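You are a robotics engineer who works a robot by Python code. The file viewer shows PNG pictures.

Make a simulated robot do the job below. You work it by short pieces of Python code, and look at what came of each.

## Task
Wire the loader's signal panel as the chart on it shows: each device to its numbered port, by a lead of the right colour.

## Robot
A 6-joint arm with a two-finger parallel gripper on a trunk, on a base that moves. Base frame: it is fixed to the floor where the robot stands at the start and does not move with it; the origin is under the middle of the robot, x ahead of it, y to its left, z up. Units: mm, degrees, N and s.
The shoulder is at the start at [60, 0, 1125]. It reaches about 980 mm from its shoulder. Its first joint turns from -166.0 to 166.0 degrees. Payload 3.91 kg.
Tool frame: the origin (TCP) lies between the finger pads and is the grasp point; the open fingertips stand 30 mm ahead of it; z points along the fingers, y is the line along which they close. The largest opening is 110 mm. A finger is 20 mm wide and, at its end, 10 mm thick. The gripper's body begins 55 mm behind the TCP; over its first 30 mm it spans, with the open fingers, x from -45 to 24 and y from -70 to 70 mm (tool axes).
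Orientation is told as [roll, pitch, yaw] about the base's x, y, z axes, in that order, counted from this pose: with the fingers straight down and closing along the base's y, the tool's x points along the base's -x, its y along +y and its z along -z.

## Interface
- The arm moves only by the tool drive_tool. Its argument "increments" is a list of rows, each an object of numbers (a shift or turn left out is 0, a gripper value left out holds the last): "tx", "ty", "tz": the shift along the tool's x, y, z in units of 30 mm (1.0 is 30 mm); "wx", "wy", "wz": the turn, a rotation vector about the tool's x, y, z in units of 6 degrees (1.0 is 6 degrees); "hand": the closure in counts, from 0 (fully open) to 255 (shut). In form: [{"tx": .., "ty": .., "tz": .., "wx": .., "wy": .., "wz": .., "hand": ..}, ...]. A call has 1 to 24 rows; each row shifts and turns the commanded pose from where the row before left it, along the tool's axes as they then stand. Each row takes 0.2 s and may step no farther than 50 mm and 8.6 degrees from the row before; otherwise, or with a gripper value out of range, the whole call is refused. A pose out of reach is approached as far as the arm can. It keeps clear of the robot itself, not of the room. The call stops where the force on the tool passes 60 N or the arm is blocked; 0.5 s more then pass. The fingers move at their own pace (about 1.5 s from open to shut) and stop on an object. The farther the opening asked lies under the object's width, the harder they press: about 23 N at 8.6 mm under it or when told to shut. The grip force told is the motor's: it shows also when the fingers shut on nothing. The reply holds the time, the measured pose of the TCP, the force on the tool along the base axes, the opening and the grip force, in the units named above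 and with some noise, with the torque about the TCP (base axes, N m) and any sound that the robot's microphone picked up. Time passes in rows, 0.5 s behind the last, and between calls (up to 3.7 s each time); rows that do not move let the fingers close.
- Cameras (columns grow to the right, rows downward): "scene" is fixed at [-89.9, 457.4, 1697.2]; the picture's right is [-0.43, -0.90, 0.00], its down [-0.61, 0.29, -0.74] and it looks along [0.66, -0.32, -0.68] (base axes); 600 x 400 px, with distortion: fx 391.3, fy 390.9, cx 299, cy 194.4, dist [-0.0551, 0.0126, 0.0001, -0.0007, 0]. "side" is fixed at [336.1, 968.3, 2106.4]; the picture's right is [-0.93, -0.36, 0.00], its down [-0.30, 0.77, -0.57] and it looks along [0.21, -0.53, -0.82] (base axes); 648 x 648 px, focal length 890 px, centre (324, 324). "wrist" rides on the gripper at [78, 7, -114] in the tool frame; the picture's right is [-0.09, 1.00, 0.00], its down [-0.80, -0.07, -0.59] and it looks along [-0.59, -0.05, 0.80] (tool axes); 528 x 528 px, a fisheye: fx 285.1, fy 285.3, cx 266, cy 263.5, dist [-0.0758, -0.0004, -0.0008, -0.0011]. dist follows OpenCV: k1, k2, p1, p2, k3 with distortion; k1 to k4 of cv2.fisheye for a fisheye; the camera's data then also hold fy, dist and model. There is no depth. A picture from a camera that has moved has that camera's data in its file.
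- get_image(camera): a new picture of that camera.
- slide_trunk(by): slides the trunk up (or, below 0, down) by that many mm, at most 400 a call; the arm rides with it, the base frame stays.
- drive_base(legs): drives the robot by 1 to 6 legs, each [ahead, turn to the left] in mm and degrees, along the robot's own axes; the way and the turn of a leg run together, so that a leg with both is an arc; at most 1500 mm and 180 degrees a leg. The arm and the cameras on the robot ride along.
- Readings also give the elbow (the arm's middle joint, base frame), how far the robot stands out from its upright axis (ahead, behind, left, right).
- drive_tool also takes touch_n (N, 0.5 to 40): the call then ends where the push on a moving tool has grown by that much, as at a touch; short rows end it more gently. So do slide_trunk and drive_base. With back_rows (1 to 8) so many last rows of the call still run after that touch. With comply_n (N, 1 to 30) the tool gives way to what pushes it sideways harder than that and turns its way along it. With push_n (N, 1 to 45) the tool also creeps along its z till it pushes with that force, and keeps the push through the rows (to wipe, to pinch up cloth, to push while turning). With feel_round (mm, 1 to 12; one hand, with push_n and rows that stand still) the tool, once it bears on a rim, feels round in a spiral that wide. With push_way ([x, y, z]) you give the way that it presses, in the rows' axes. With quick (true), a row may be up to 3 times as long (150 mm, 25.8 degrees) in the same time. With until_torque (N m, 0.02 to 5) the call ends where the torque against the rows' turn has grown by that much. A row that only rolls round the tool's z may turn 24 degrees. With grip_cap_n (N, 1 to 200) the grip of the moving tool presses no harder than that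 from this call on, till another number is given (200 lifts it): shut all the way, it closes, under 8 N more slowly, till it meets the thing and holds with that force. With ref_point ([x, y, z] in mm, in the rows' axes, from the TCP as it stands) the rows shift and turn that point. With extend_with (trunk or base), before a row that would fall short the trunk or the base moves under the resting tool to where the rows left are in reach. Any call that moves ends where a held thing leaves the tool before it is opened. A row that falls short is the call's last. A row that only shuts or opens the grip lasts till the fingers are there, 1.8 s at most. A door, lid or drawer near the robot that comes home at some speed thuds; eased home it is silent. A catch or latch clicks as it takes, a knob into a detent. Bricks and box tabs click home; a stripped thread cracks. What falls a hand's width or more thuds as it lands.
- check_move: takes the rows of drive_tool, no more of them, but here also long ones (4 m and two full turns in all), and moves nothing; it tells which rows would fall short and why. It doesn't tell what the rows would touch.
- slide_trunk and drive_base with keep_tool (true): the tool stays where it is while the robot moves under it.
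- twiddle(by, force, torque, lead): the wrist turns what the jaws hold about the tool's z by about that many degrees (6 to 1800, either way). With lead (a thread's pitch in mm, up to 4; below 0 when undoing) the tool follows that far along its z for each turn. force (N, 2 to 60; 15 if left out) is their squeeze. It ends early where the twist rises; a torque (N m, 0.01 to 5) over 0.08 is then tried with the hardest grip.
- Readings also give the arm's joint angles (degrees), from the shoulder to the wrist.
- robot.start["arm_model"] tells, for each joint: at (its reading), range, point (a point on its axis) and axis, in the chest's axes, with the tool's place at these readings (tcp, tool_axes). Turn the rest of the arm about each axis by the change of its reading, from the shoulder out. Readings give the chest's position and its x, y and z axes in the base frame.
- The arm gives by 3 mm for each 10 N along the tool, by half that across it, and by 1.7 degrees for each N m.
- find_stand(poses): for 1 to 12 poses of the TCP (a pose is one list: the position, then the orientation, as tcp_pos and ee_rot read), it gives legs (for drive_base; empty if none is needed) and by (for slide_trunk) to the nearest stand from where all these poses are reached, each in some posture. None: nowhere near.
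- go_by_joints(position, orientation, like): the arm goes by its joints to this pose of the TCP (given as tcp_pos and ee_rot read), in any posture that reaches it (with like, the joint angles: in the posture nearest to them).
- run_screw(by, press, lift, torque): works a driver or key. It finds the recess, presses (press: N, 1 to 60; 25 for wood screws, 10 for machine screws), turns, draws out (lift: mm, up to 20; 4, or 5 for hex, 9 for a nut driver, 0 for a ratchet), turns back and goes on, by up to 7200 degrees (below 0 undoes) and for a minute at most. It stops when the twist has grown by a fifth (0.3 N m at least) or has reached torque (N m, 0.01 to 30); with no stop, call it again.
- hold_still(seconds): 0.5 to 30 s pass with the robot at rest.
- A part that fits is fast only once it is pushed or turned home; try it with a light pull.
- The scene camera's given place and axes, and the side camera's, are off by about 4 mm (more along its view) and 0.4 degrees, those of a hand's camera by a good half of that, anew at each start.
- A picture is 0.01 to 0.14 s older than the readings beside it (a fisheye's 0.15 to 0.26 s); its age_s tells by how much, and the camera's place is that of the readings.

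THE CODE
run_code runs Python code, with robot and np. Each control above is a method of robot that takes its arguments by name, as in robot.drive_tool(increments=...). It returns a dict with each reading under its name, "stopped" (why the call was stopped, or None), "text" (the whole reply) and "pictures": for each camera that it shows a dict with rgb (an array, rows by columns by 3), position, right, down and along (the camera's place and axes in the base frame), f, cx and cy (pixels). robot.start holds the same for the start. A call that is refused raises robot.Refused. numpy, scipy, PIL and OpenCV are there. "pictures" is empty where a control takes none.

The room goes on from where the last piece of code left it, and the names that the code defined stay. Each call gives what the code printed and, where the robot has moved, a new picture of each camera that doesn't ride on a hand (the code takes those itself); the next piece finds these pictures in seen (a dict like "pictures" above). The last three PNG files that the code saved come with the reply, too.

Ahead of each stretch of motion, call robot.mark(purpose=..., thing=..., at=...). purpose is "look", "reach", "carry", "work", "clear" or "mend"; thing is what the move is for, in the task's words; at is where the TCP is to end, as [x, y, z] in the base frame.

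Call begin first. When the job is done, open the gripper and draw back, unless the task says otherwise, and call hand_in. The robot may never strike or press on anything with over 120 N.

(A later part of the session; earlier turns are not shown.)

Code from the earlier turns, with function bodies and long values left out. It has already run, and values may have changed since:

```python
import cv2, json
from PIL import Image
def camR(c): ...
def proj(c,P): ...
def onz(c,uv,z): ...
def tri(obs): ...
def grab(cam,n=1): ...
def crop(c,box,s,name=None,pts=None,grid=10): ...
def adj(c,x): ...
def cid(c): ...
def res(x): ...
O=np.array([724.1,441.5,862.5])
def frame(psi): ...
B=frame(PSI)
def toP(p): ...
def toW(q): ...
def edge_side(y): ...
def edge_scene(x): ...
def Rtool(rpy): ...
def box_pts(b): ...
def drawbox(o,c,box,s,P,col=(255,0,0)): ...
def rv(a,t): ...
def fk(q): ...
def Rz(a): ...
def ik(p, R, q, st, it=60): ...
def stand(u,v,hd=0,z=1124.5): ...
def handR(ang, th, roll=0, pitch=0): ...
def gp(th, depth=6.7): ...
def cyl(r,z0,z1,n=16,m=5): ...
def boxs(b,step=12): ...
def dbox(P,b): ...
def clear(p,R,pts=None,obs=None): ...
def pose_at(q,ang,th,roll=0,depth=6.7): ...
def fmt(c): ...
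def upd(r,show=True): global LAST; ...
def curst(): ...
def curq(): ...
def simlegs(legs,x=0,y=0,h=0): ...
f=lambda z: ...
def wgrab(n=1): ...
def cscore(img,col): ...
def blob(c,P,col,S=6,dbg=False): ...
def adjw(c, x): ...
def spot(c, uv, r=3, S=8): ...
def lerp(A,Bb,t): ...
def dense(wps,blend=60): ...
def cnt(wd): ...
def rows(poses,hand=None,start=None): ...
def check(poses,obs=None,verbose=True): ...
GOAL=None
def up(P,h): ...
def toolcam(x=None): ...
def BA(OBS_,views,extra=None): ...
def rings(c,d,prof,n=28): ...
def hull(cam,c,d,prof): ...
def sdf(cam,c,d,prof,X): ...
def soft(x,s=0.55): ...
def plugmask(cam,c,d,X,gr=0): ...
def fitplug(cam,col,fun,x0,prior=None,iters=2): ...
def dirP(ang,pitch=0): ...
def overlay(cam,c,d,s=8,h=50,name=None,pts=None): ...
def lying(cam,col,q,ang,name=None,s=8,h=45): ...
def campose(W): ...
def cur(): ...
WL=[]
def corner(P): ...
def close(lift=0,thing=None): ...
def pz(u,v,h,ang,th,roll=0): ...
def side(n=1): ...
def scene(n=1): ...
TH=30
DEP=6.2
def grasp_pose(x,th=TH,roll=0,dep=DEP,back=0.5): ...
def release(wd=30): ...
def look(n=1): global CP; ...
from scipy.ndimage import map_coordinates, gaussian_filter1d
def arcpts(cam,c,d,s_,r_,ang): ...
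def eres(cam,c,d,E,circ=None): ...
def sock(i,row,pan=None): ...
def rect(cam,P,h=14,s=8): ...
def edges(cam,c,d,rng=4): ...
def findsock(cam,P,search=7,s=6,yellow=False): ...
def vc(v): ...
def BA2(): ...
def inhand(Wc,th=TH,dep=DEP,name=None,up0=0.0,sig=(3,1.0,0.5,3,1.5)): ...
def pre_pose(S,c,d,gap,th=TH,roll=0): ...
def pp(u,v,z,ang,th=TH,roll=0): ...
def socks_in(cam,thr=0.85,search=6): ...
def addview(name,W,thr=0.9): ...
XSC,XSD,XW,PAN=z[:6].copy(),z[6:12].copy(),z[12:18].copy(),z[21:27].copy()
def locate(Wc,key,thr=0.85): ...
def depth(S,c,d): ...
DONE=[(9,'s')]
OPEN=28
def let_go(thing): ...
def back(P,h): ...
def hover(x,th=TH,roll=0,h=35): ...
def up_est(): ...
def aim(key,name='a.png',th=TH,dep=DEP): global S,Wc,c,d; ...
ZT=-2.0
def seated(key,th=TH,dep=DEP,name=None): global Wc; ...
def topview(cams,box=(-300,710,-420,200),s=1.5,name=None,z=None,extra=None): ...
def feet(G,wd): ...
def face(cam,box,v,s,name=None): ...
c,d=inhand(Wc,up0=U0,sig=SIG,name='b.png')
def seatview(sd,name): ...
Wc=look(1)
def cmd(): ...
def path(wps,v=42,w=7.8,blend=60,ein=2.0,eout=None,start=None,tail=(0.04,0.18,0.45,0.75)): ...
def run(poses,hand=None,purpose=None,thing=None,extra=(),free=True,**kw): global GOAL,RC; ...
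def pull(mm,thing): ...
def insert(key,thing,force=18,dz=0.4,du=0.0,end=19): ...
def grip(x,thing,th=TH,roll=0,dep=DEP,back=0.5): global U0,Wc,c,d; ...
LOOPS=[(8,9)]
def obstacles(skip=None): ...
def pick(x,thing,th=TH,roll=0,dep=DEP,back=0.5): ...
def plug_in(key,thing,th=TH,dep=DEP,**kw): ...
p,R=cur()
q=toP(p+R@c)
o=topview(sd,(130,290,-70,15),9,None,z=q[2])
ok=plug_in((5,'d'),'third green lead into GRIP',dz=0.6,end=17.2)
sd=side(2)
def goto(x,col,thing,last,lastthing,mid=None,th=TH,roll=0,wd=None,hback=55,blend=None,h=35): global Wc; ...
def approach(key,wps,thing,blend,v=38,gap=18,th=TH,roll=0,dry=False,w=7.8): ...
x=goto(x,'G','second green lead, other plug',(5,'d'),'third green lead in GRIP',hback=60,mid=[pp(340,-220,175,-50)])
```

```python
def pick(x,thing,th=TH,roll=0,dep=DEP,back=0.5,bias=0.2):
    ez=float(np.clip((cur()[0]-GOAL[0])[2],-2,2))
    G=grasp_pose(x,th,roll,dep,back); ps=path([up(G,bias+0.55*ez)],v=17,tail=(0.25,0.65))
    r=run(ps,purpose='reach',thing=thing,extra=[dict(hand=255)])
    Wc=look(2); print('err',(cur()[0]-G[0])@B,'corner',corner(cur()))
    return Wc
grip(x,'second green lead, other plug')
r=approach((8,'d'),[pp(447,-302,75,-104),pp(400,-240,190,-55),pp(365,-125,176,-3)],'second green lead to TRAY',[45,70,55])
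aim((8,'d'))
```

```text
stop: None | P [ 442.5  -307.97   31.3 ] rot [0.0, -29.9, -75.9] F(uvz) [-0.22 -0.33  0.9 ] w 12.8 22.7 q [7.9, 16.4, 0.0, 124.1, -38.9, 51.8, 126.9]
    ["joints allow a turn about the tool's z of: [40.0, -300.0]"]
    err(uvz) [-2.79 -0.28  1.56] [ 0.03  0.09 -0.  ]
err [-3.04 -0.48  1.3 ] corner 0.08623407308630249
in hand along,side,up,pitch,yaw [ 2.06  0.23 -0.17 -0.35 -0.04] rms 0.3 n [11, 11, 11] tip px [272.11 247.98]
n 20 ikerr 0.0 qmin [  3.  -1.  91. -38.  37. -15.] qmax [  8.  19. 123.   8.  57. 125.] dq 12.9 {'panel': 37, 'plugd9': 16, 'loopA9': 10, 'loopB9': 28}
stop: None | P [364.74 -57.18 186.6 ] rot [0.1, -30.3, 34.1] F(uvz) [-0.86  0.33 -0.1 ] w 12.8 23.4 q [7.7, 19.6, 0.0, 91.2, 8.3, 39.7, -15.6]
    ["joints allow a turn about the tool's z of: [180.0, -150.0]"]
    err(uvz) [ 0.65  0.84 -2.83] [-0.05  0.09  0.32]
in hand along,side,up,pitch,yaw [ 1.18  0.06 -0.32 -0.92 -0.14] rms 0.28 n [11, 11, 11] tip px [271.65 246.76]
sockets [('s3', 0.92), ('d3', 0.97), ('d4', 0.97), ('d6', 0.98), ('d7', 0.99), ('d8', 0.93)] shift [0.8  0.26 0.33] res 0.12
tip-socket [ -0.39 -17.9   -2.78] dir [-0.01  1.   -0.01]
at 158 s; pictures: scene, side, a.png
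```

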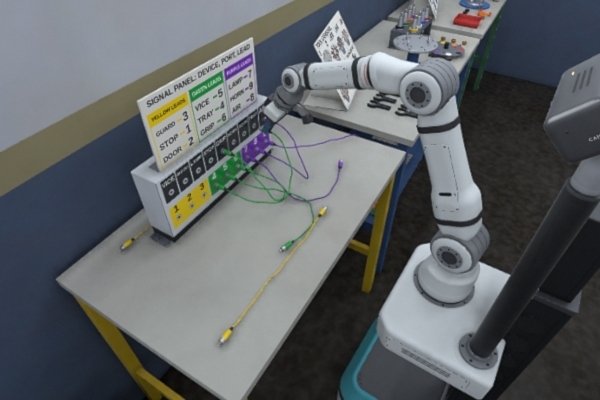

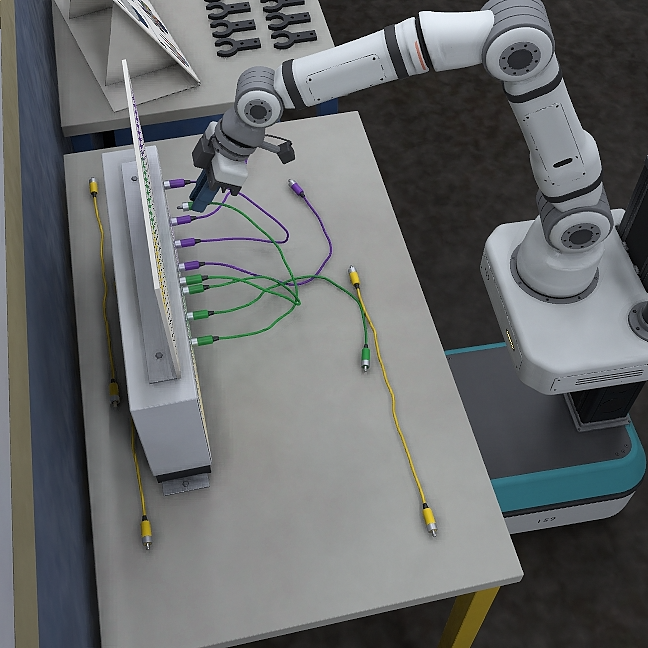

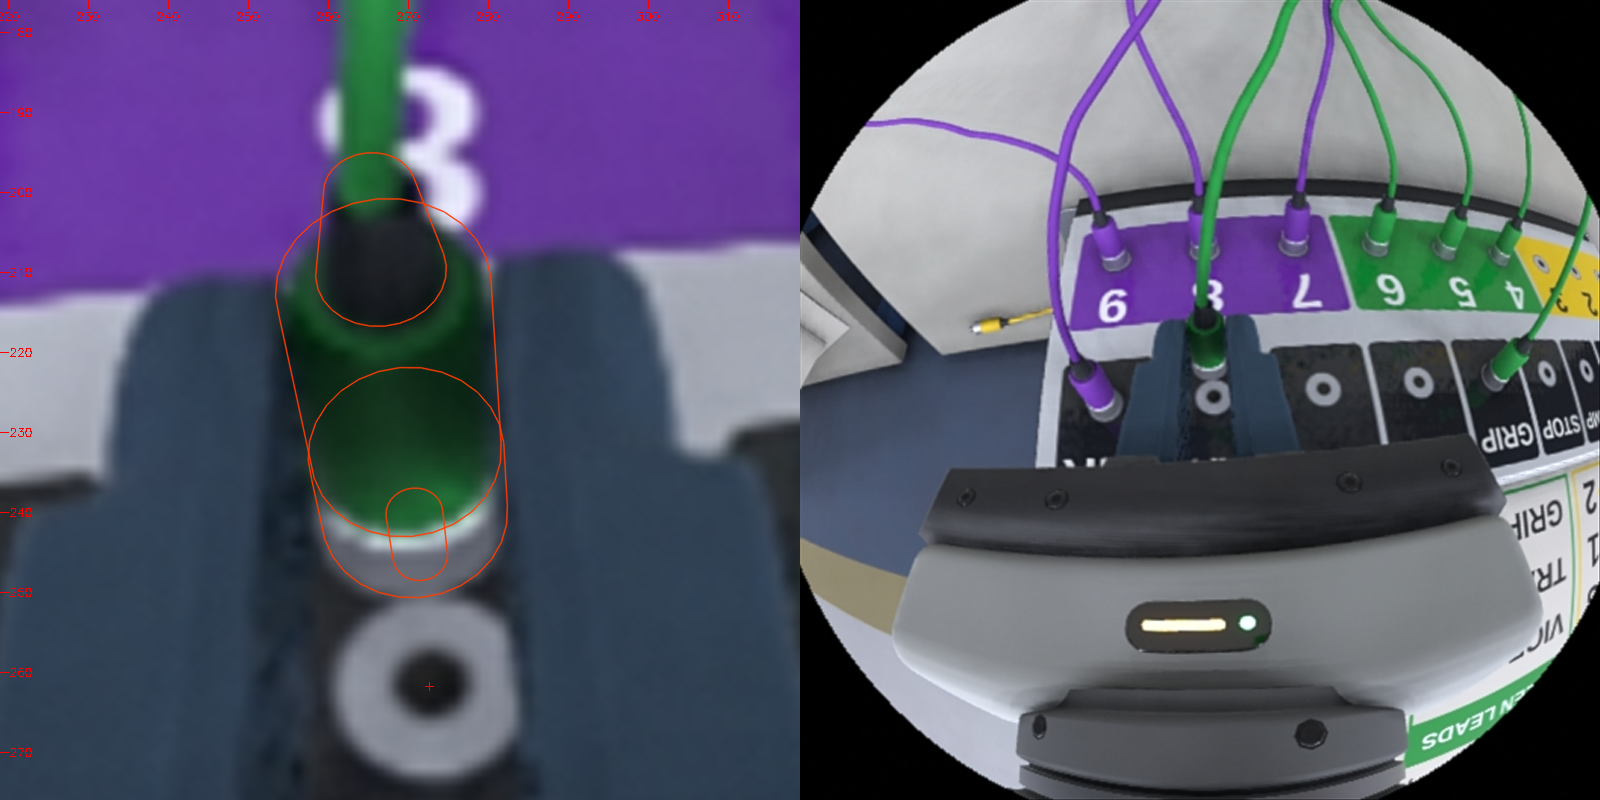

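```python
ok=plug_in((8,'d'),'second green lead into TRAY',dz=0.4)
if ok: LOOPS.append((4,8))
sd=side(2); topview(sd,name='a.png');
```

```text
stop: stopped in row 15: the force on the tool changed by as much as was asked; the commanded pose now lies on the row's line, as far along as the tool got | P [364.7  -30.86 191.4 ] rot [0.0, -29.7, 34.2] F(uvz) [-2.27 -1.25  1.5 ] w 12.8 22.8 q [7.2, 23.4, 0.0, 84.8, 7.6, 42.7, -14.5]
    ["joints allow a turn about the tool's z of: [180.0, -150.0]", 'heard: snap', "stopped in row 15: the force on the tool changed by as much as was asked; the commanded pose now lies on the row's line, as far along as the tool got"]
    err(uvz) [ -0.07 -11.02   0.68] [-0.64 -0.03  0.28]
in hand along,side,up,pitch,yaw [-0.77  0.13 -0.44 -0.06 -0.09] rms 0.45 n [11, 11, 11] tip px [271.64 245.89]
sockets [('s3', 0.89), ('d4', 0.96), ('d6', 0.99), ('d7', 0.98)] shift [ 0.06 -0.44  0.54] res 0.22
TARGET SOCKET NOT SEEN
seat [-0.19  6.61  1.16]
stop: None | P [364.76 -31.14 191.  ] rot [-0.1, -30.2, 34.3] F(uvz) [-2.36  0.25  0.4 ] w 12.8 22.9 q [7.3, 23.1, 0.0, 85.5, 7.9, 41.8, -15.0]
    ["joints allow a turn about the tool's z of: [180.0, -150.0]"]
    err(uvz) [ 0.69  1.76 -0.72] [-0.14 -0.11  0.33]
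in hand along,side,up,pitch,yaw [-0.88  0.15 -0.41  0.11 -0.07] rms 0.37 n [11, 11, 11] tip px [271.68 245.98]
sockets [('s3', 0.89), ('d4', 0.96), ('d6', 0.99), ('d7', 0.99)] shift [ 0.1   0.02 -0.21] res 0.17
TARGET SOCKET NOT SEEN
seat [-0.12  6.13  1.52]
at 162 s; pictures: scene, side, b.png, a.png
```

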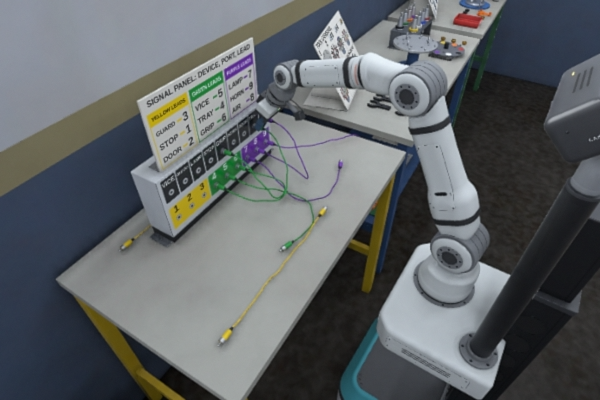

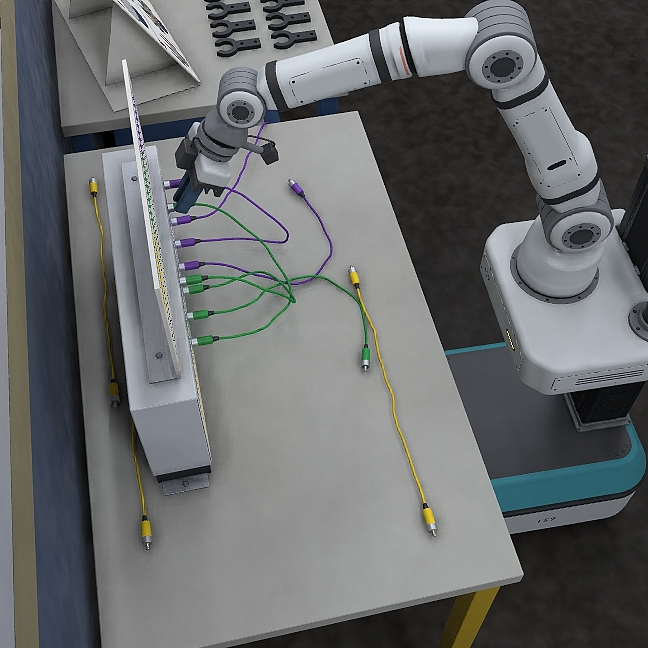

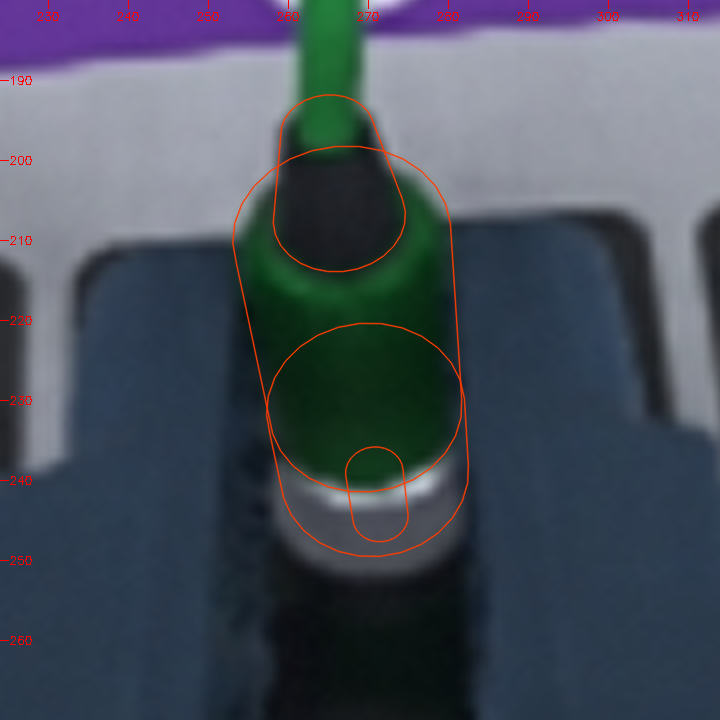

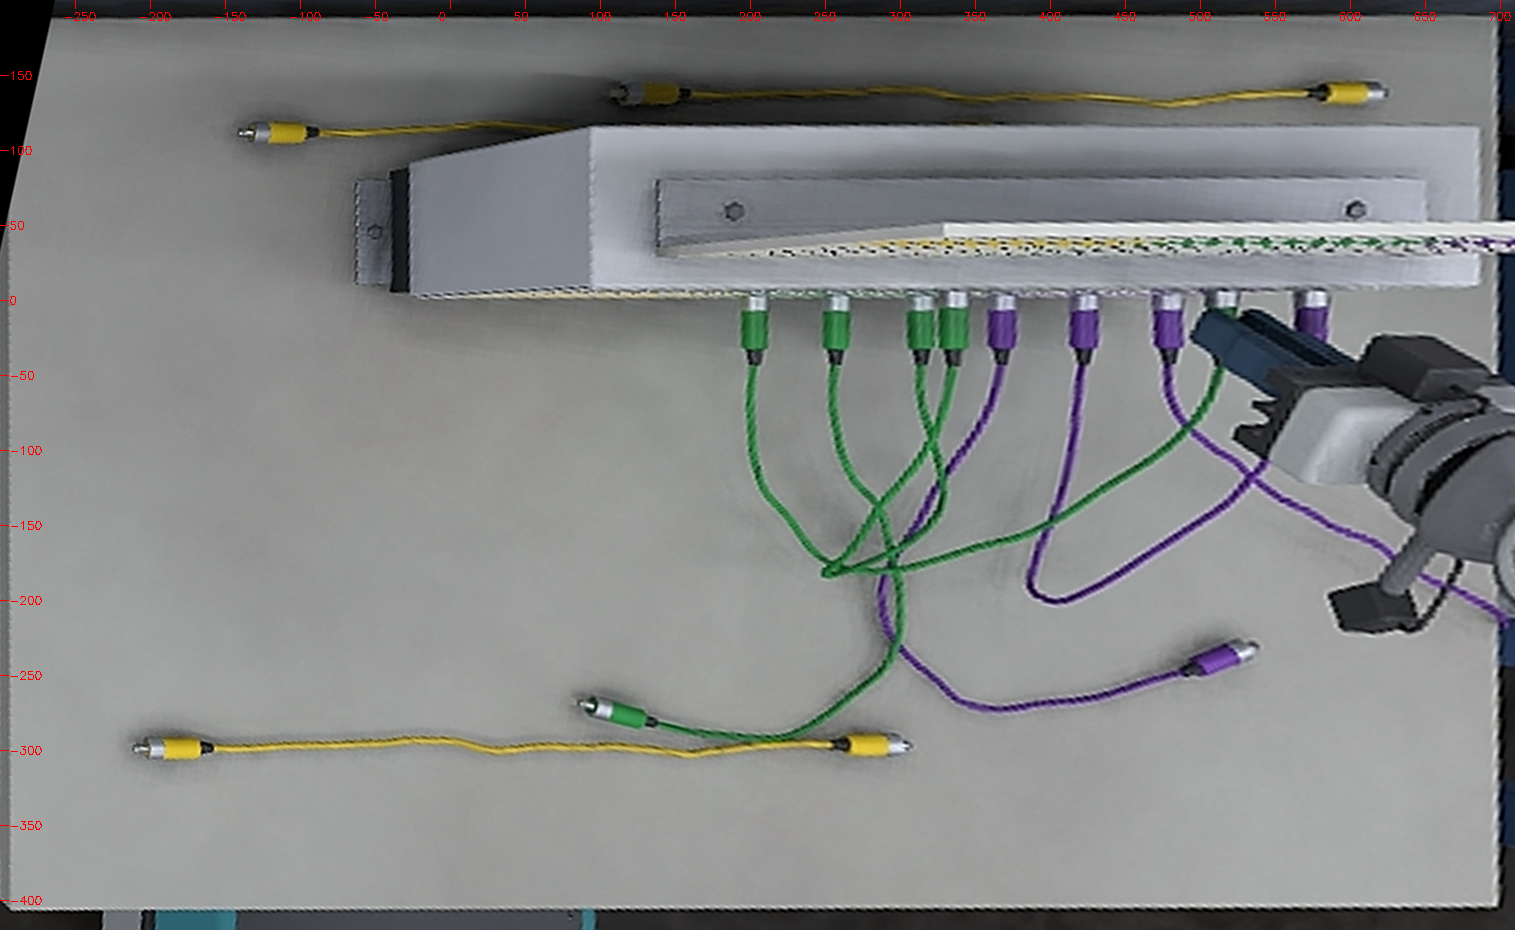

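```python
r=pull(1.8,'second green lead in TRAY'); seated((8,'d'))
sd=side(4); topview(sd,(190,440,-50,15),6,'a.png',z=PAN[5])
def junction_v(sd,key):
    q=toP(sock(*key)); vs=np.arange(-16,2,0.1); prof=0
    for du in (0,2,4):
        X=toW(np.c_[np.full(len(vs),q[0]+du-3),vs,np.full(len(vs),q[2]+4)]); uv=proj(sd,X)
        prof=prof+map_coordinates(sd['rgb'].astype(float).min(2),[uv[:,1],uv[:,0]],order=3)
    g=gaussian_filter1d(prof,5,order=1,mode='nearest'); return round(float(vs[np.argmax(g)]),1)
print({k:junction_v(sd,k) for k in DONE})
```

```text
stop: None | P [364.78 -31.28 190.9 ] rot [0.1, -30.5, 34.3] F(uvz) [-3.48  6.51 -0.2 ] w 12.8 22.8 q [7.3, 22.9, 0.0, 85.8, 8.1, 41.4, -15.2]
    ["joints allow a turn about the tool's z of: [180.0, -150.0]"]
    err(uvz) [0.58 1.4  0.08] [0.16 0.06 0.43]
in hand along,side,up,pitch,yaw [-0.78  0.12 -0.43 -0.09 -0.07] rms 0.43 n [11, 11, 11] tip px [271.64 245.86]
sockets [('s3', 0.9), ('d4', 0.96), ('d6', 0.99), ('d7', 0.99)] shift [-0.16 -0.18  0.55] res 0.11
TARGET SOCKET NOT SEEN
seat [-0.12  6.23  1.08]
{(9, 's'): -7.8, (8, 's'): -7.5, (9, 'd'): -7.7, (7, 's'): -7.7, (5, 's'): -8.4, (4, 's'): -8.1, (6, 's'): -8.2, (5, 'd'): -8.4, (8, 'd'): -7.9}
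at 163 s; pictures: scene, side, a.png
```

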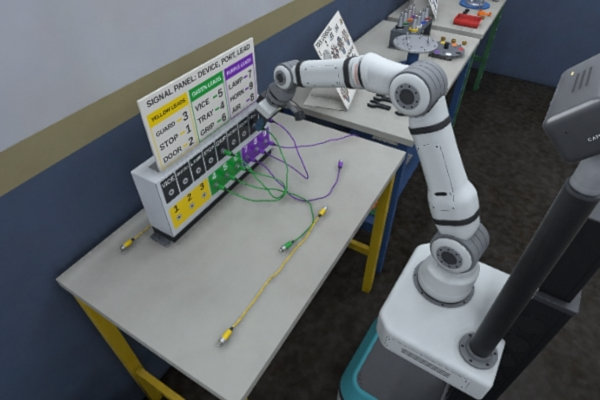

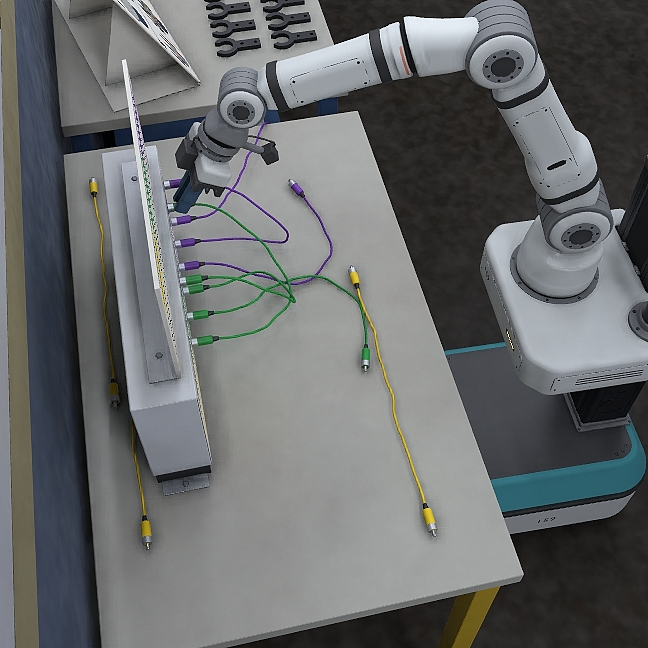

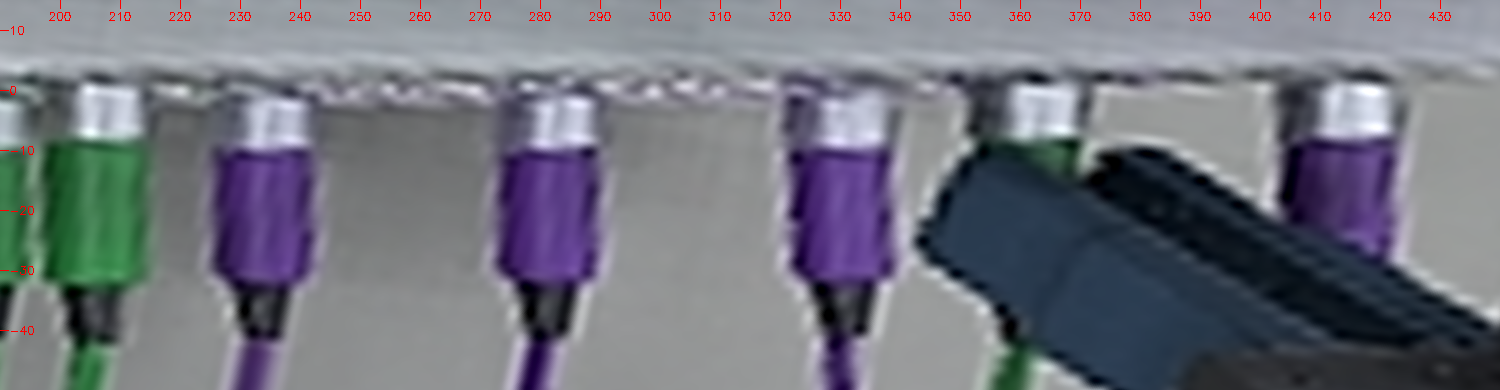

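```python
sc=scene(3)
def trace_h(cam,col,u,zs=np.arange(-2,70,0.5),vr=(-260,-80)):
    # for a slice at panel u: colour score over (v,z)
    Ssc=cscore(cam['rgb'],col); vs=np.arange(vr[0],vr[1],0.5); vv,zz=np.meshgrid(vs,zs)
    uv=proj(cam,toW(np.c_[np.full(vv.size,u),vv.ravel(),zz.ravel()]))
    return vs,zs,map_coordinates(Ssc,[uv[:,1],uv[:,0]],order=1).reshape(vv.shape)
# an earlier wrist picture from above the first green plug shows this cord too
iw=[i for i,W in enumerate(WL) if abs(toP(W['tcp'])[0]-571)<3 and abs(toP(W['tcp'])[2]-66)<3][0]; Wo=adjw(WL[iw],XW)
sd_old=sd
for u in (560,600,630,650,665,680,695):
    vs,zs,a=trace_h(sd,'P',u); _,_,b=trace_h(Wo,'P',u); _,_,e=trace_h(sc,'P',u)
    m=np.clip(a,0,None)*np.clip(b,0,None); j,i=np.unravel_index(np.argmax(m),m.shape)
    m2=np.clip(a,0,None)*np.clip(e,0,None); j2,i2=np.unravel_index(np.argmax(m2),m.shape)
    print(u,'side+wrist',vs[i],zs[j],round(m.max(),3),'side+scene',vs[i2],zs[j2],round(m2.max(),4))
crop(sd,(200,100,320,210),8,'a.png');
```

```text
560 side+wrist -149.0 34.0 0.016 side+scene -149.0 35.5 0.0017
600 side+wrist -165.0 27.5 0.015 side+scene -165.0 27.5 0.0023
630 side+wrist -183.5 23.5 0.013 side+scene -183.5 24.0 0.0022
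650 side+wrist -191.0 21.0 0.013 side+scene -191.5 25.0 0.0032
665 side+wrist -197.0 17.5 0.013 side+scene -198.0 21.5 0.0037
680 side+wrist -203.5 13.0 0.015 side+scene -212.0 21.5 0.0037
695 side+wrist -203.5 6.0 0.001 side+scene -212.5 9.5 0.0024
at 163 s; pictures: a.png
```

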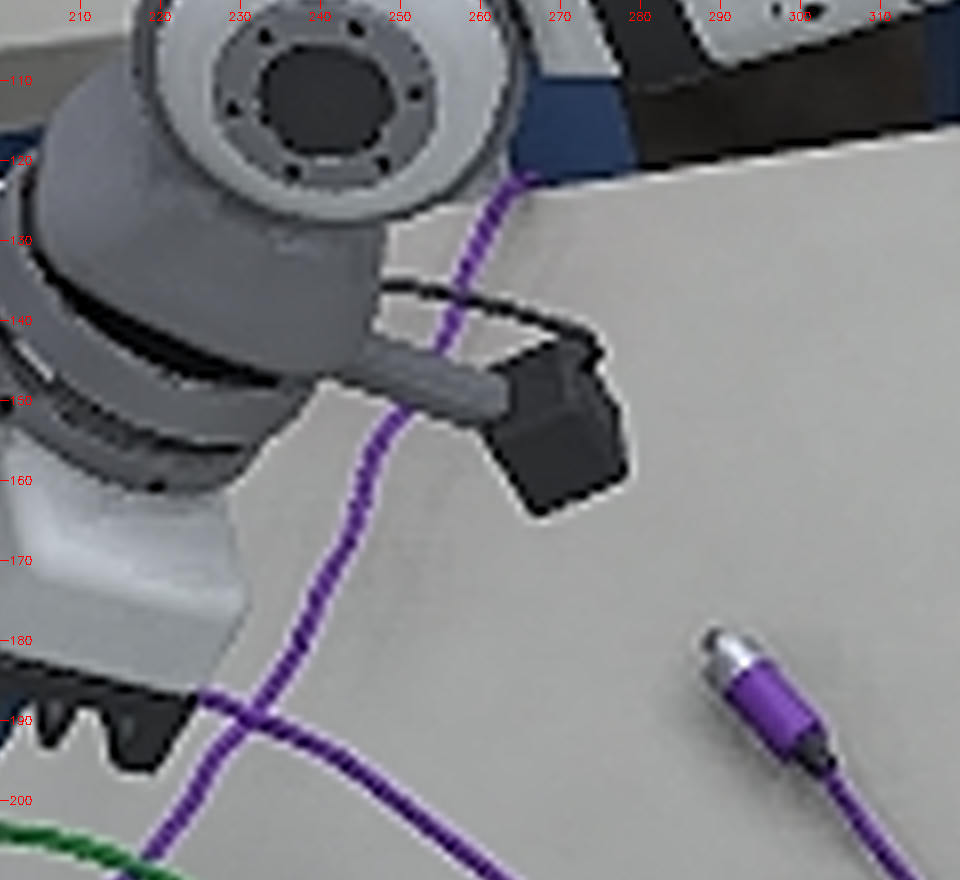

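```python
def cp(u,v,z,ang): return pose_at([u,v,z],ang,15,0,10)
let_go('second green lead in TRAY')
G=cp(667,-198,16,-112)
ps=path([back(cur(),60),pp(520,-150,200,-55,24),up(G,60),G],blend=[35,80,45],tail=(0.04,0.18,0.4,0.7)); em,wo=check(ps,obstacles((8,'d'))); assert em<1 and min(wo.values())>4
r=run(ps,purpose='mend',thing='hanging purple lead')
Wc=look(); crop(Wc,(160,100,380,320),4,'a.png',proj(Wc,toW([[650,-191,21],[665,-197,17.5],[680,-203.5,13]])),grid=20);
```

```text
stop: None | P [365.45 -32.08 192.2 ] rot [0.1, -30.6, 34.4] F(uvz) [ 0.11  0.17 -1.  ] w 27.7 0.0 q [7.4, 22.9, 0.0, 85.8, 8.4, 41.5, -15.5]
    ['mean force: [0.24, 0.71, -0.24]', "joints allow a turn about the tool's z of: [180.0, -150.0]"]
n 20 ikerr 0.0 qmin [  7.  14.  82. -18.  43. -15.] qmax [31. 37. 91.  8. 62. 87.] dq 8.7 {'panel': 20, 'plugd9': 19, 'loopA9': 32}
stop: None | P [ 660.13 -198.8    37.2 ] rot [0.0, -15.2, -78.4] F(uvz) [-0.42 -0.08 -0.7 ] w 27.7 0.1 q [31.5, 37.0, 0.0, 84.1, -17.8, 57.0, 87.5]
    ["joints allow a turn about the tool's z of: [80.0, -260.0]"]
    err(uvz) [-1.51 -2.97 -0.37] [-0.07 -0.19 -0.02]
at 168 s; pictures: scene, side, a.png
```

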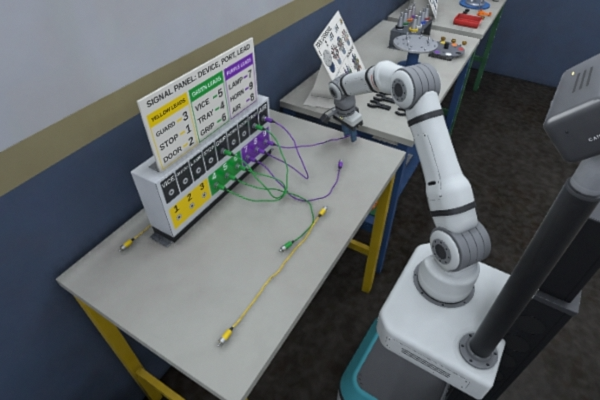

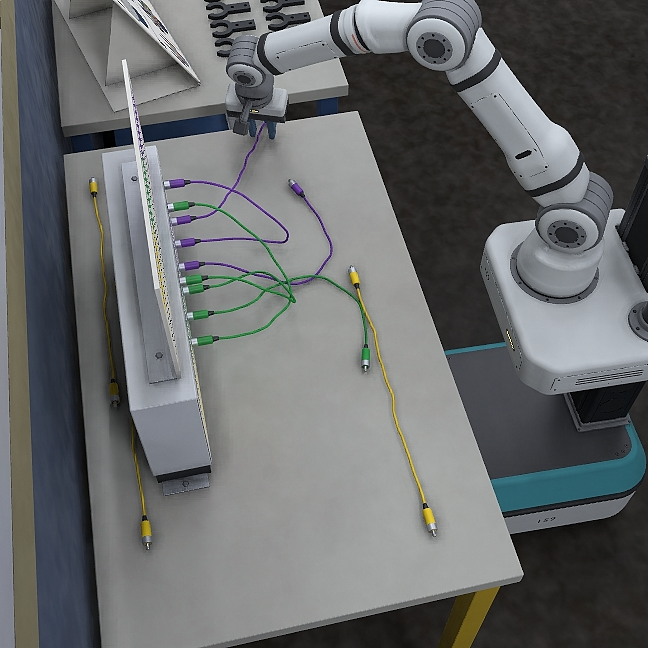

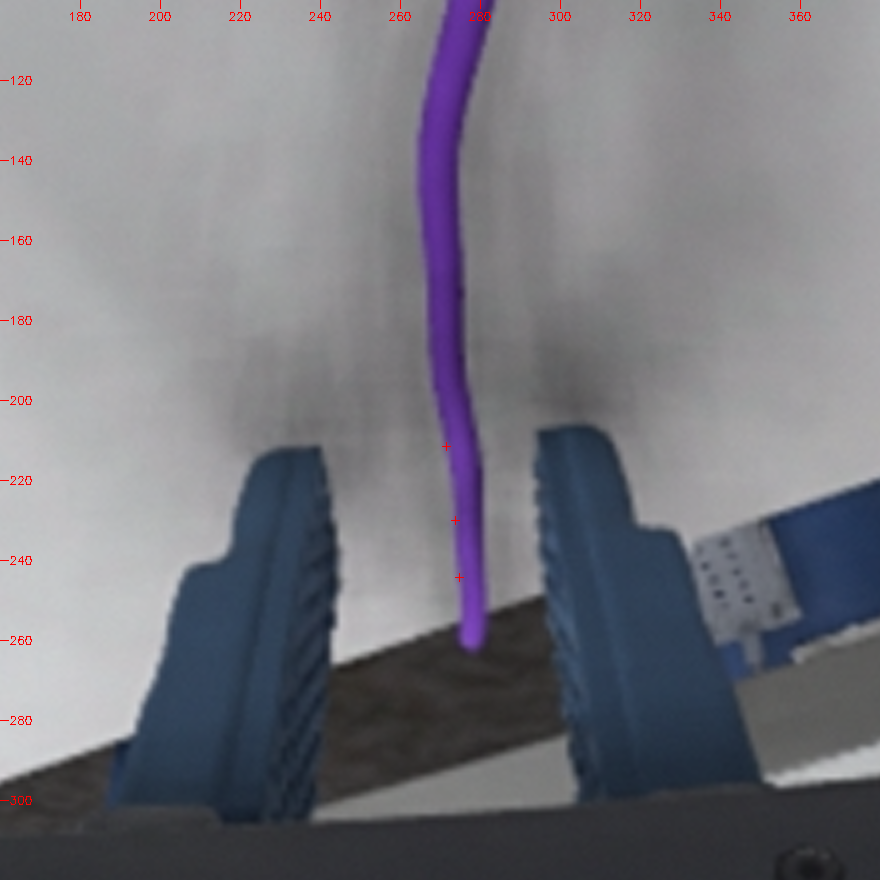

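```python
robot.mark(purpose='mend',thing='hanging purple lead',at=[round(float(v),1) for v in cur()[0]])
r=upd(robot.drive_tool(increments=[dict(hand=255)])); assert 1.5<r['width']<6
ps=path([cp(658,-192,70,-110),cp(635,-170,175,-88),cp(608,-78,170,-32)],v=24,w=6.5,blend=[40,60],tail=(0.05,0.2,0.45,0.7,0.9)); em,wo=check(ps,obstacles()); assert em<1 and min(wo.values())>4
r=run(ps,purpose='mend',thing='hanging purple lead')
Wc=look(); sd=side(); sc=scene()
a=crop(sd,(130,20,330,260),3.6); b=crop(sc,(240,20,400,212),4.5); Image.fromarray(np.hstack([a,b])).save('a.png'); crop(Wc,(0,0,528,400),1.6,'b.png',grid=0);
```

```text
stop: None | P [ 661.99 -198.35   35.6 ] rot [0.0, -15.2, -78.4] F(uvz) [ 0.5   0.03 -0.5 ] w 3.3 22.3 q [31.6, 37.0, 0.0, 84.2, -17.8, 56.9, 87.5]
    ['mean force: [0.08, 0.21, 0.24]', "joints allow a turn about the tool's z of: [80.0, -260.0]"]
n 19 ikerr 0.0 qmin [ 26.  29.  63. -17.  58.   3.] qmax [31. 37. 84. -1. 68. 87.] dq 6.6 {}
stop: None | P [604.65 -81.22 192.5 ] rot [0.0, -15.3, 1.6] F(uvz) [-0.31  0.08 -0.6 ] w 3.3 22.8 q [26.3, 34.8, 0.0, 63.1, -0.9, 66.9, 3.4]
    ["joints allow a turn about the tool's z of: [170.0, -170.0]"]
    err(uvz) [-0.29  1.68  0.93] [ 0.25 -0.16 -0.02]
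at 173 s; pictures: scene, side, a.png, b.png
```

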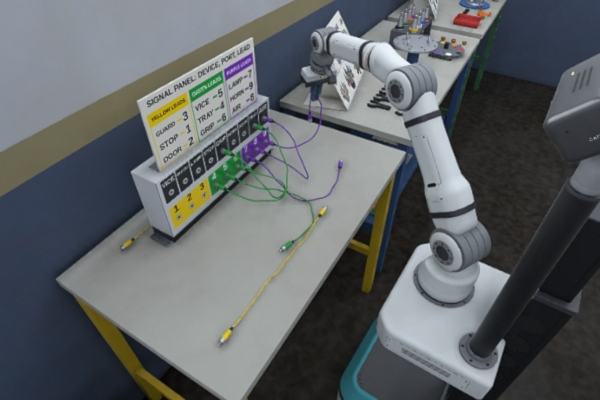

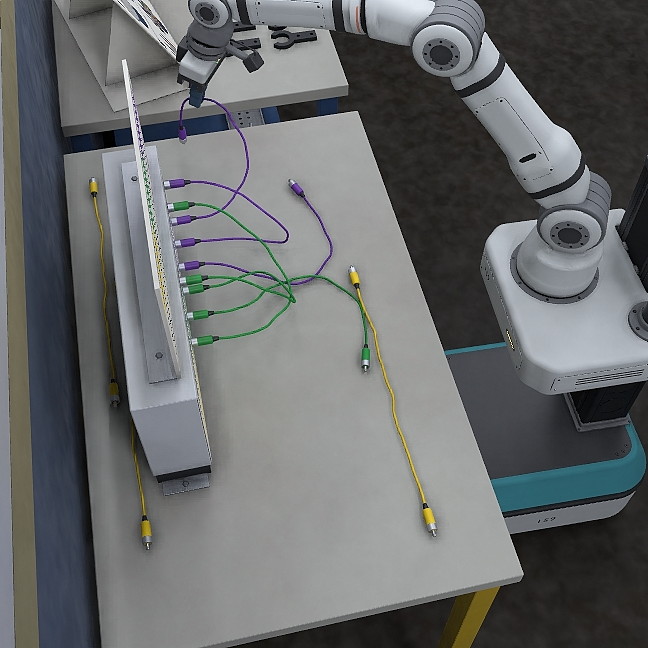

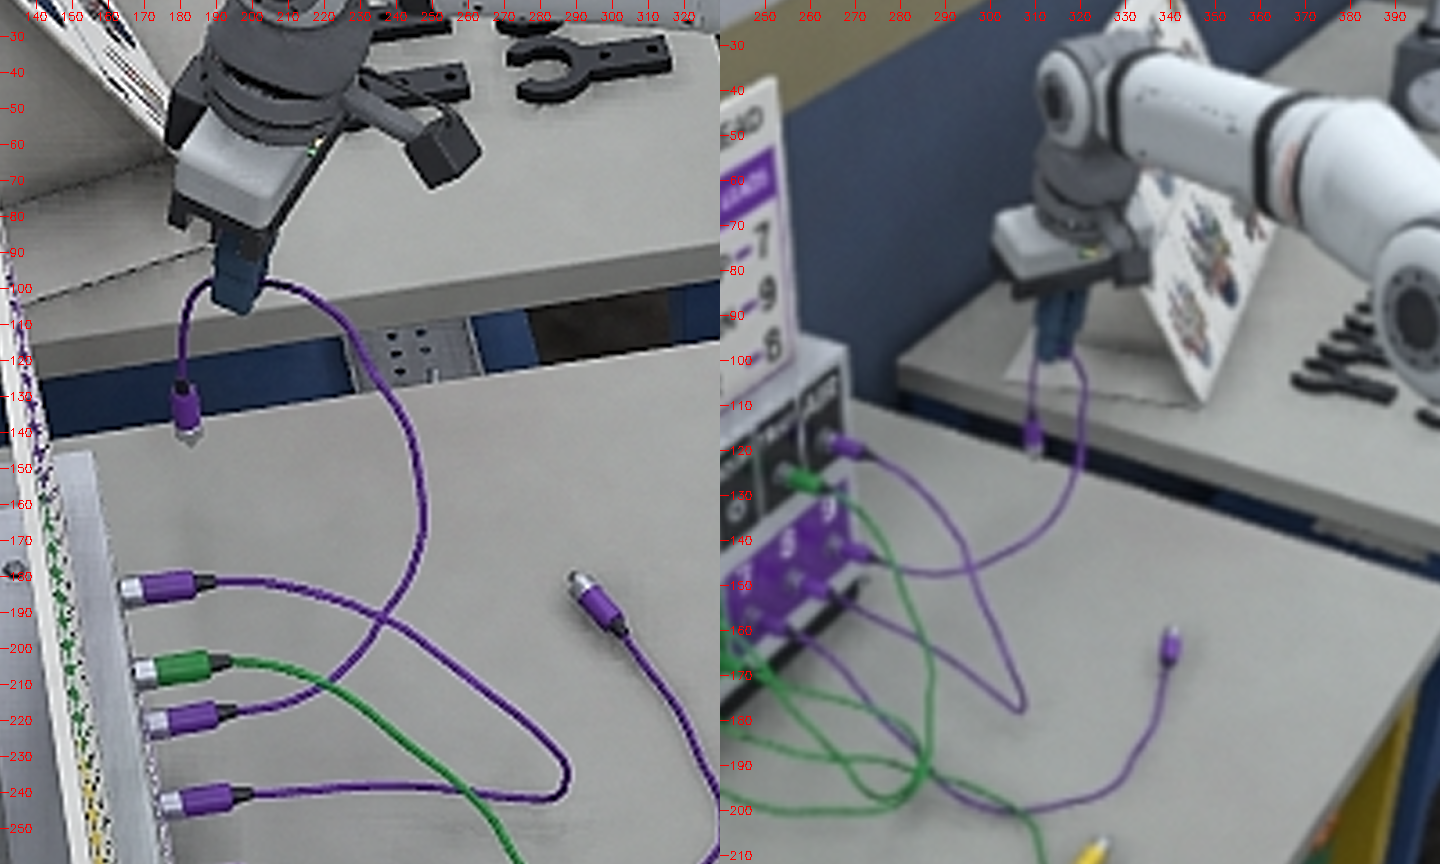

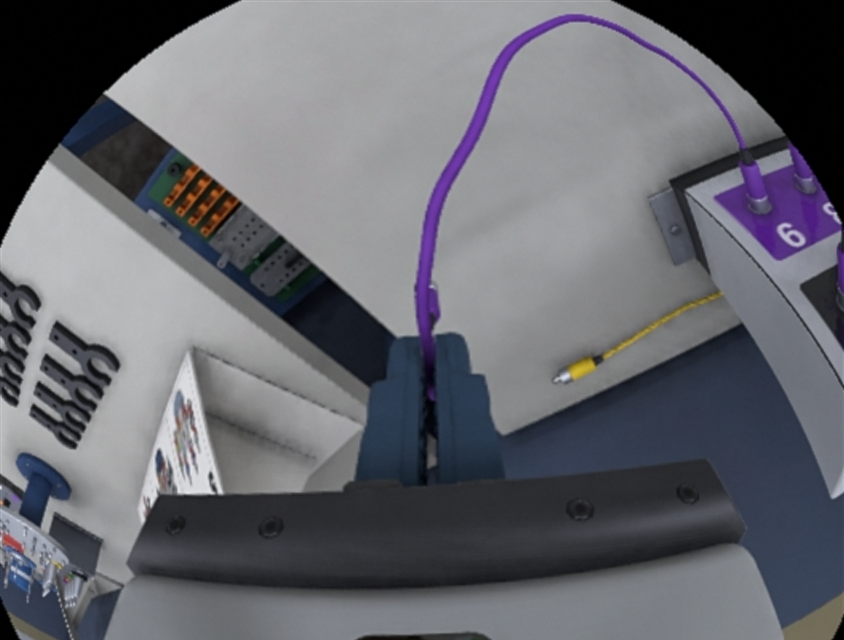

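```python
P,res_=tri([(sd,(181.7,134)),(sc,(309.4,116.5))]); q=toP(P); print(q,res_)
Lf=170-q[2]+32+14   # about the length from pinch to pin
print(Lf)
dv=np.array([np.sin(np.radians(30)),np.cos(np.radians(30))]); tipxy=q[:2]
def lay(h,dist): u,v=tipxy-dv*dist; return cp(u,v,h,-30)
h0=170-(q[2]-32)+ZT
ps=path([lay(h0-3,50),lay(h0*0.72,92),lay(h0*0.38,Lf-10),lay(11,Lf+2)],v=20,blend=[20,25,25],tail=(0.08,0.25,0.5,0.8)); em,wo=check(ps,obstacles()); print(toP(ps[-1][0]),h0)
assert em<1 and min(wo.values())>4
r=run(ps,purpose='mend',thing='hanging purple lead')
Wc=look(); sd=side(); sc=scene()
a=crop(sd,(130,20,330,260),3.6); b=crop(sc,(240,20,400,212),4.5); Image.fromarray(np.hstack([a,b])).save('a.png'); crop(Wc,(0,0,528,400),1.6,'b.png',grid=0);
```

```text
[634.19 -44.4   68.36] [array([ 0.1, -0.5]), array([-0.2,  0.2])]
147.64161229113654
n 14 ikerr 0.0 qmin [26. 26. 64. -1. 35.  0.] qmax [ 27.  35. 103.  -0.  66.   3.] dq 4.7 {}
[ 556.48 -179.     32.57] 131.64161229113654
stop: None | P [ 556.41 -179.44   36.  ] rot [-0.1, -15.0, 3.5] F(uvz) [ 0.64  0.78 -0.8 ] w 3.3 22.8 q [27.0, 26.5, 0.0, 102.7, -0.4, 35.7, 0.9]
    ["joints allow a turn about the tool's z of: [170.0, -170.0]"]
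    err(uvz) [-0.08 -0.44  3.43] [-0.05 -0.08 -0.14]
at 177 s; pictures: scene, side, a.png, b.png
```

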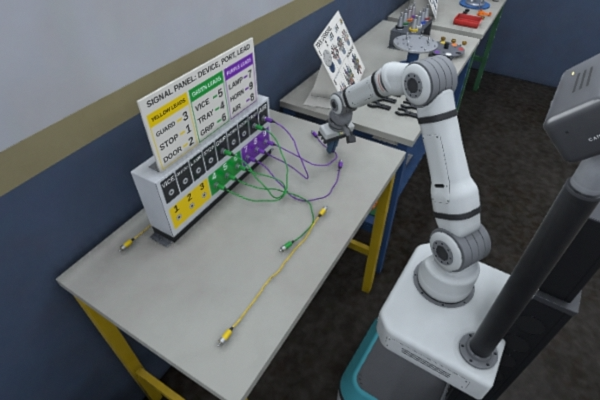

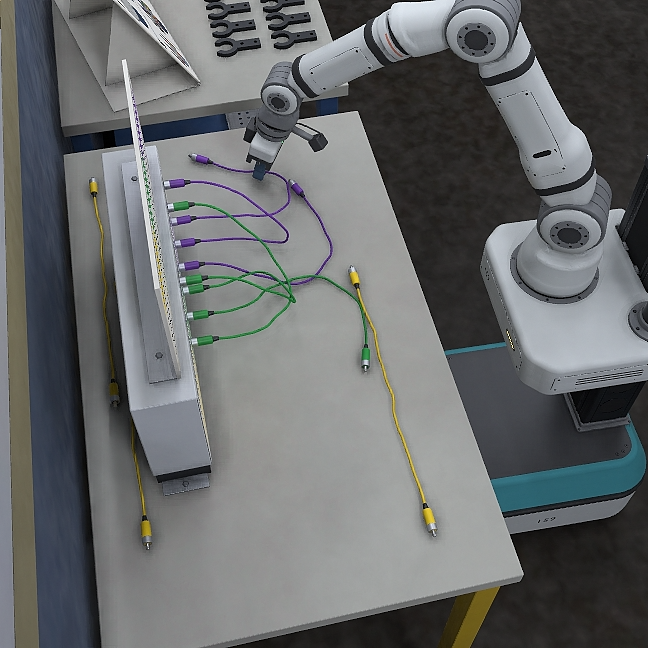

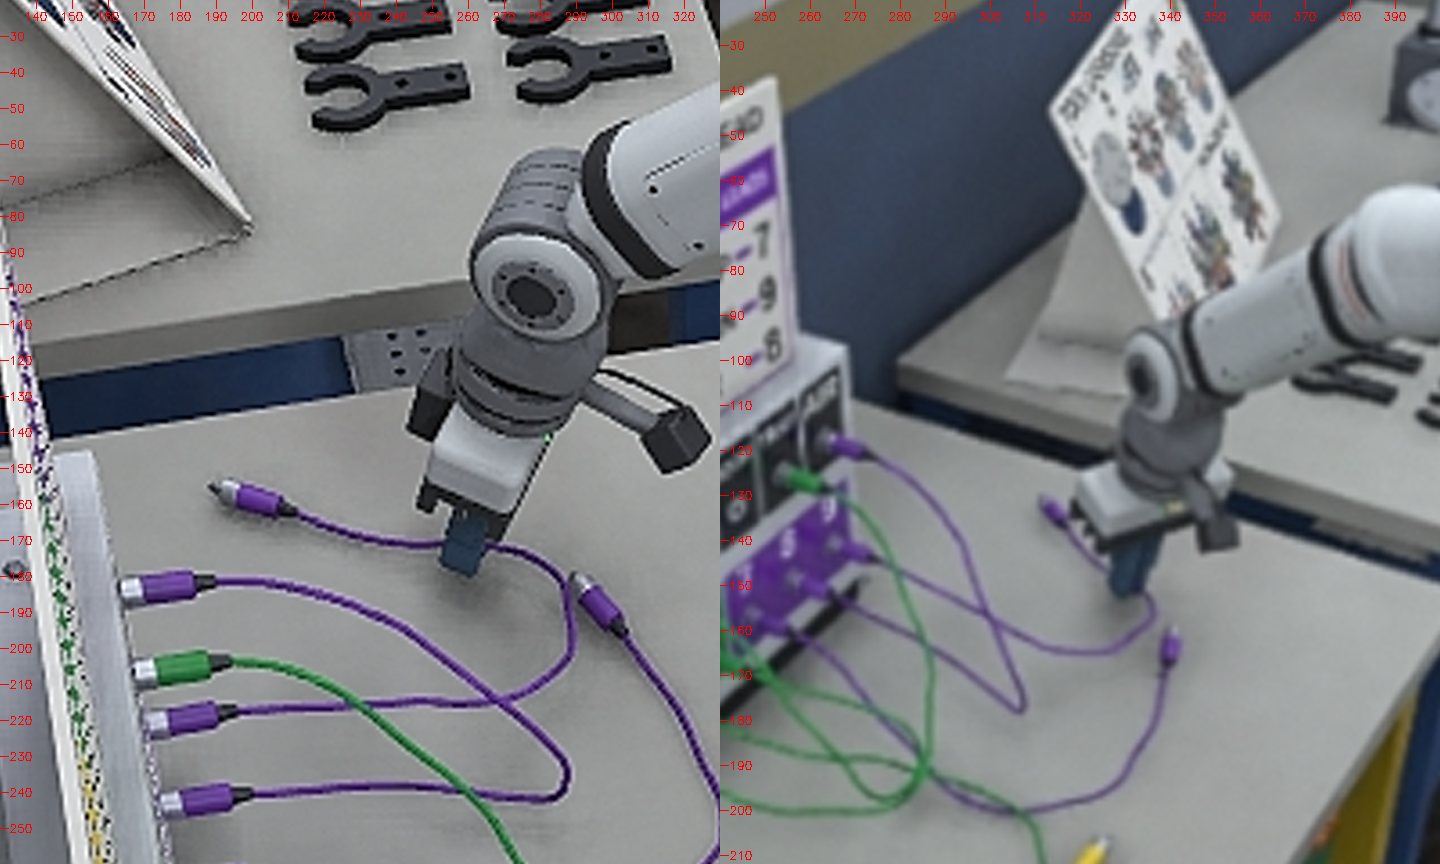

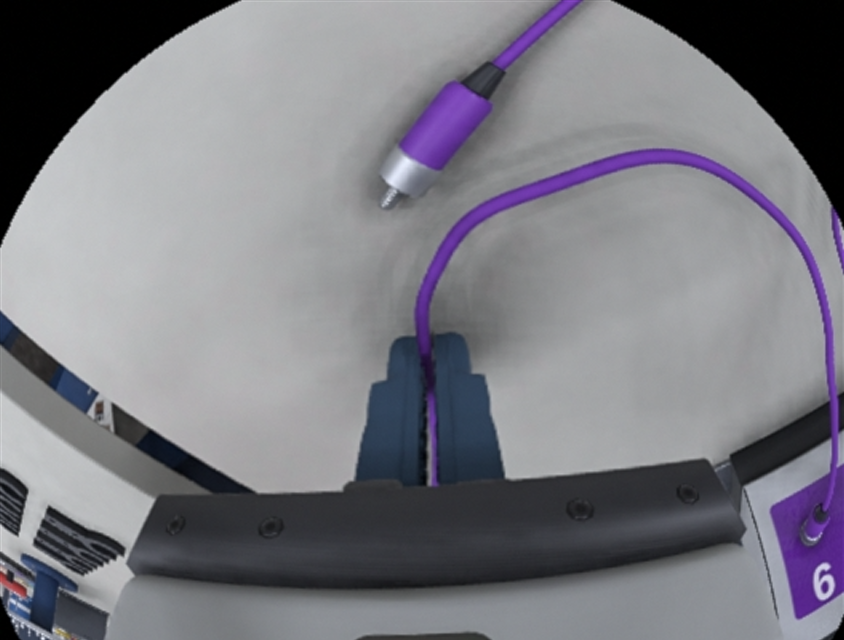

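```python
x=lying(sd,'P',toP(onz(sd,(202,159),O[2]+5)),-35)+np.array([1,0.7,0])
let_go('hanging purple lead')
sd=side(); x=lying(sd,'P',x,x[2])+np.array([1,0.7,0]); H=hover(x)
ps=path([up(cur(),45),up(H,12),H],blend=[30,20],tail=(0.01,0.08,0.25,0.5,0.8)); em,wo=check(ps,obstacles()); assert em<1 and min(wo.values())>4
r=run(ps,purpose='reach',thing='first purple lead, other plug')
Wc=look(); sd=side(); crop(sd,(130,20,330,260),3.6,'b.png'); crop(Wc,(0,0,528,400),1.6,'a.png',grid=0)
x=lying(Wc,'P',x,x[2],'c.png')
```

```text
plug [623.02 -75.33 -33.28] rms 0.133 grow -0.16
stop: None | P [ 556.43 -179.22   35.6 ] rot [-0.2, -15.0, 3.5] F(uvz) [-0.61 -0.19  0.3 ] w 28.1 0.1 q [27.0, 26.6, 0.0, 102.6, -0.4, 35.7, 0.9]
    ['mean force: [0.08, 0.12, -0.1]', "joints allow a turn about the tool's z of: [170.0, -170.0]"]
plug [632.71 -80.95 -19.24] rms 0.133 grow -0.05
n 8 ikerr 0.0 qmin [ 27.  25.  87.  -0.  30. -25.] qmax [ 31.  34. 102.  14.  40.   1.] dq 7.9 {}
stop: None | P [631.51 -90.31  63.7 ] rot [0.0, -30.2, 14.3] F(uvz) [-0.44 -0.67 -0.2 ] w 28.1 0.1 q [30.8, 34.5, 0.0, 87.6, 14.4, 29.4, -24.8]
    ["joints allow a turn about the tool's z of: [190.0, -140.0]"]
    err(uvz) [ 1.23 -0.23 -1.08] [ 0.19 -0.07 -0.08]
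plug [636.57 -77.49 -18.8 ] rms 0.079 grow -0.75
at 179 s; pictures: scene, side, b.png, a.png, c.png
```

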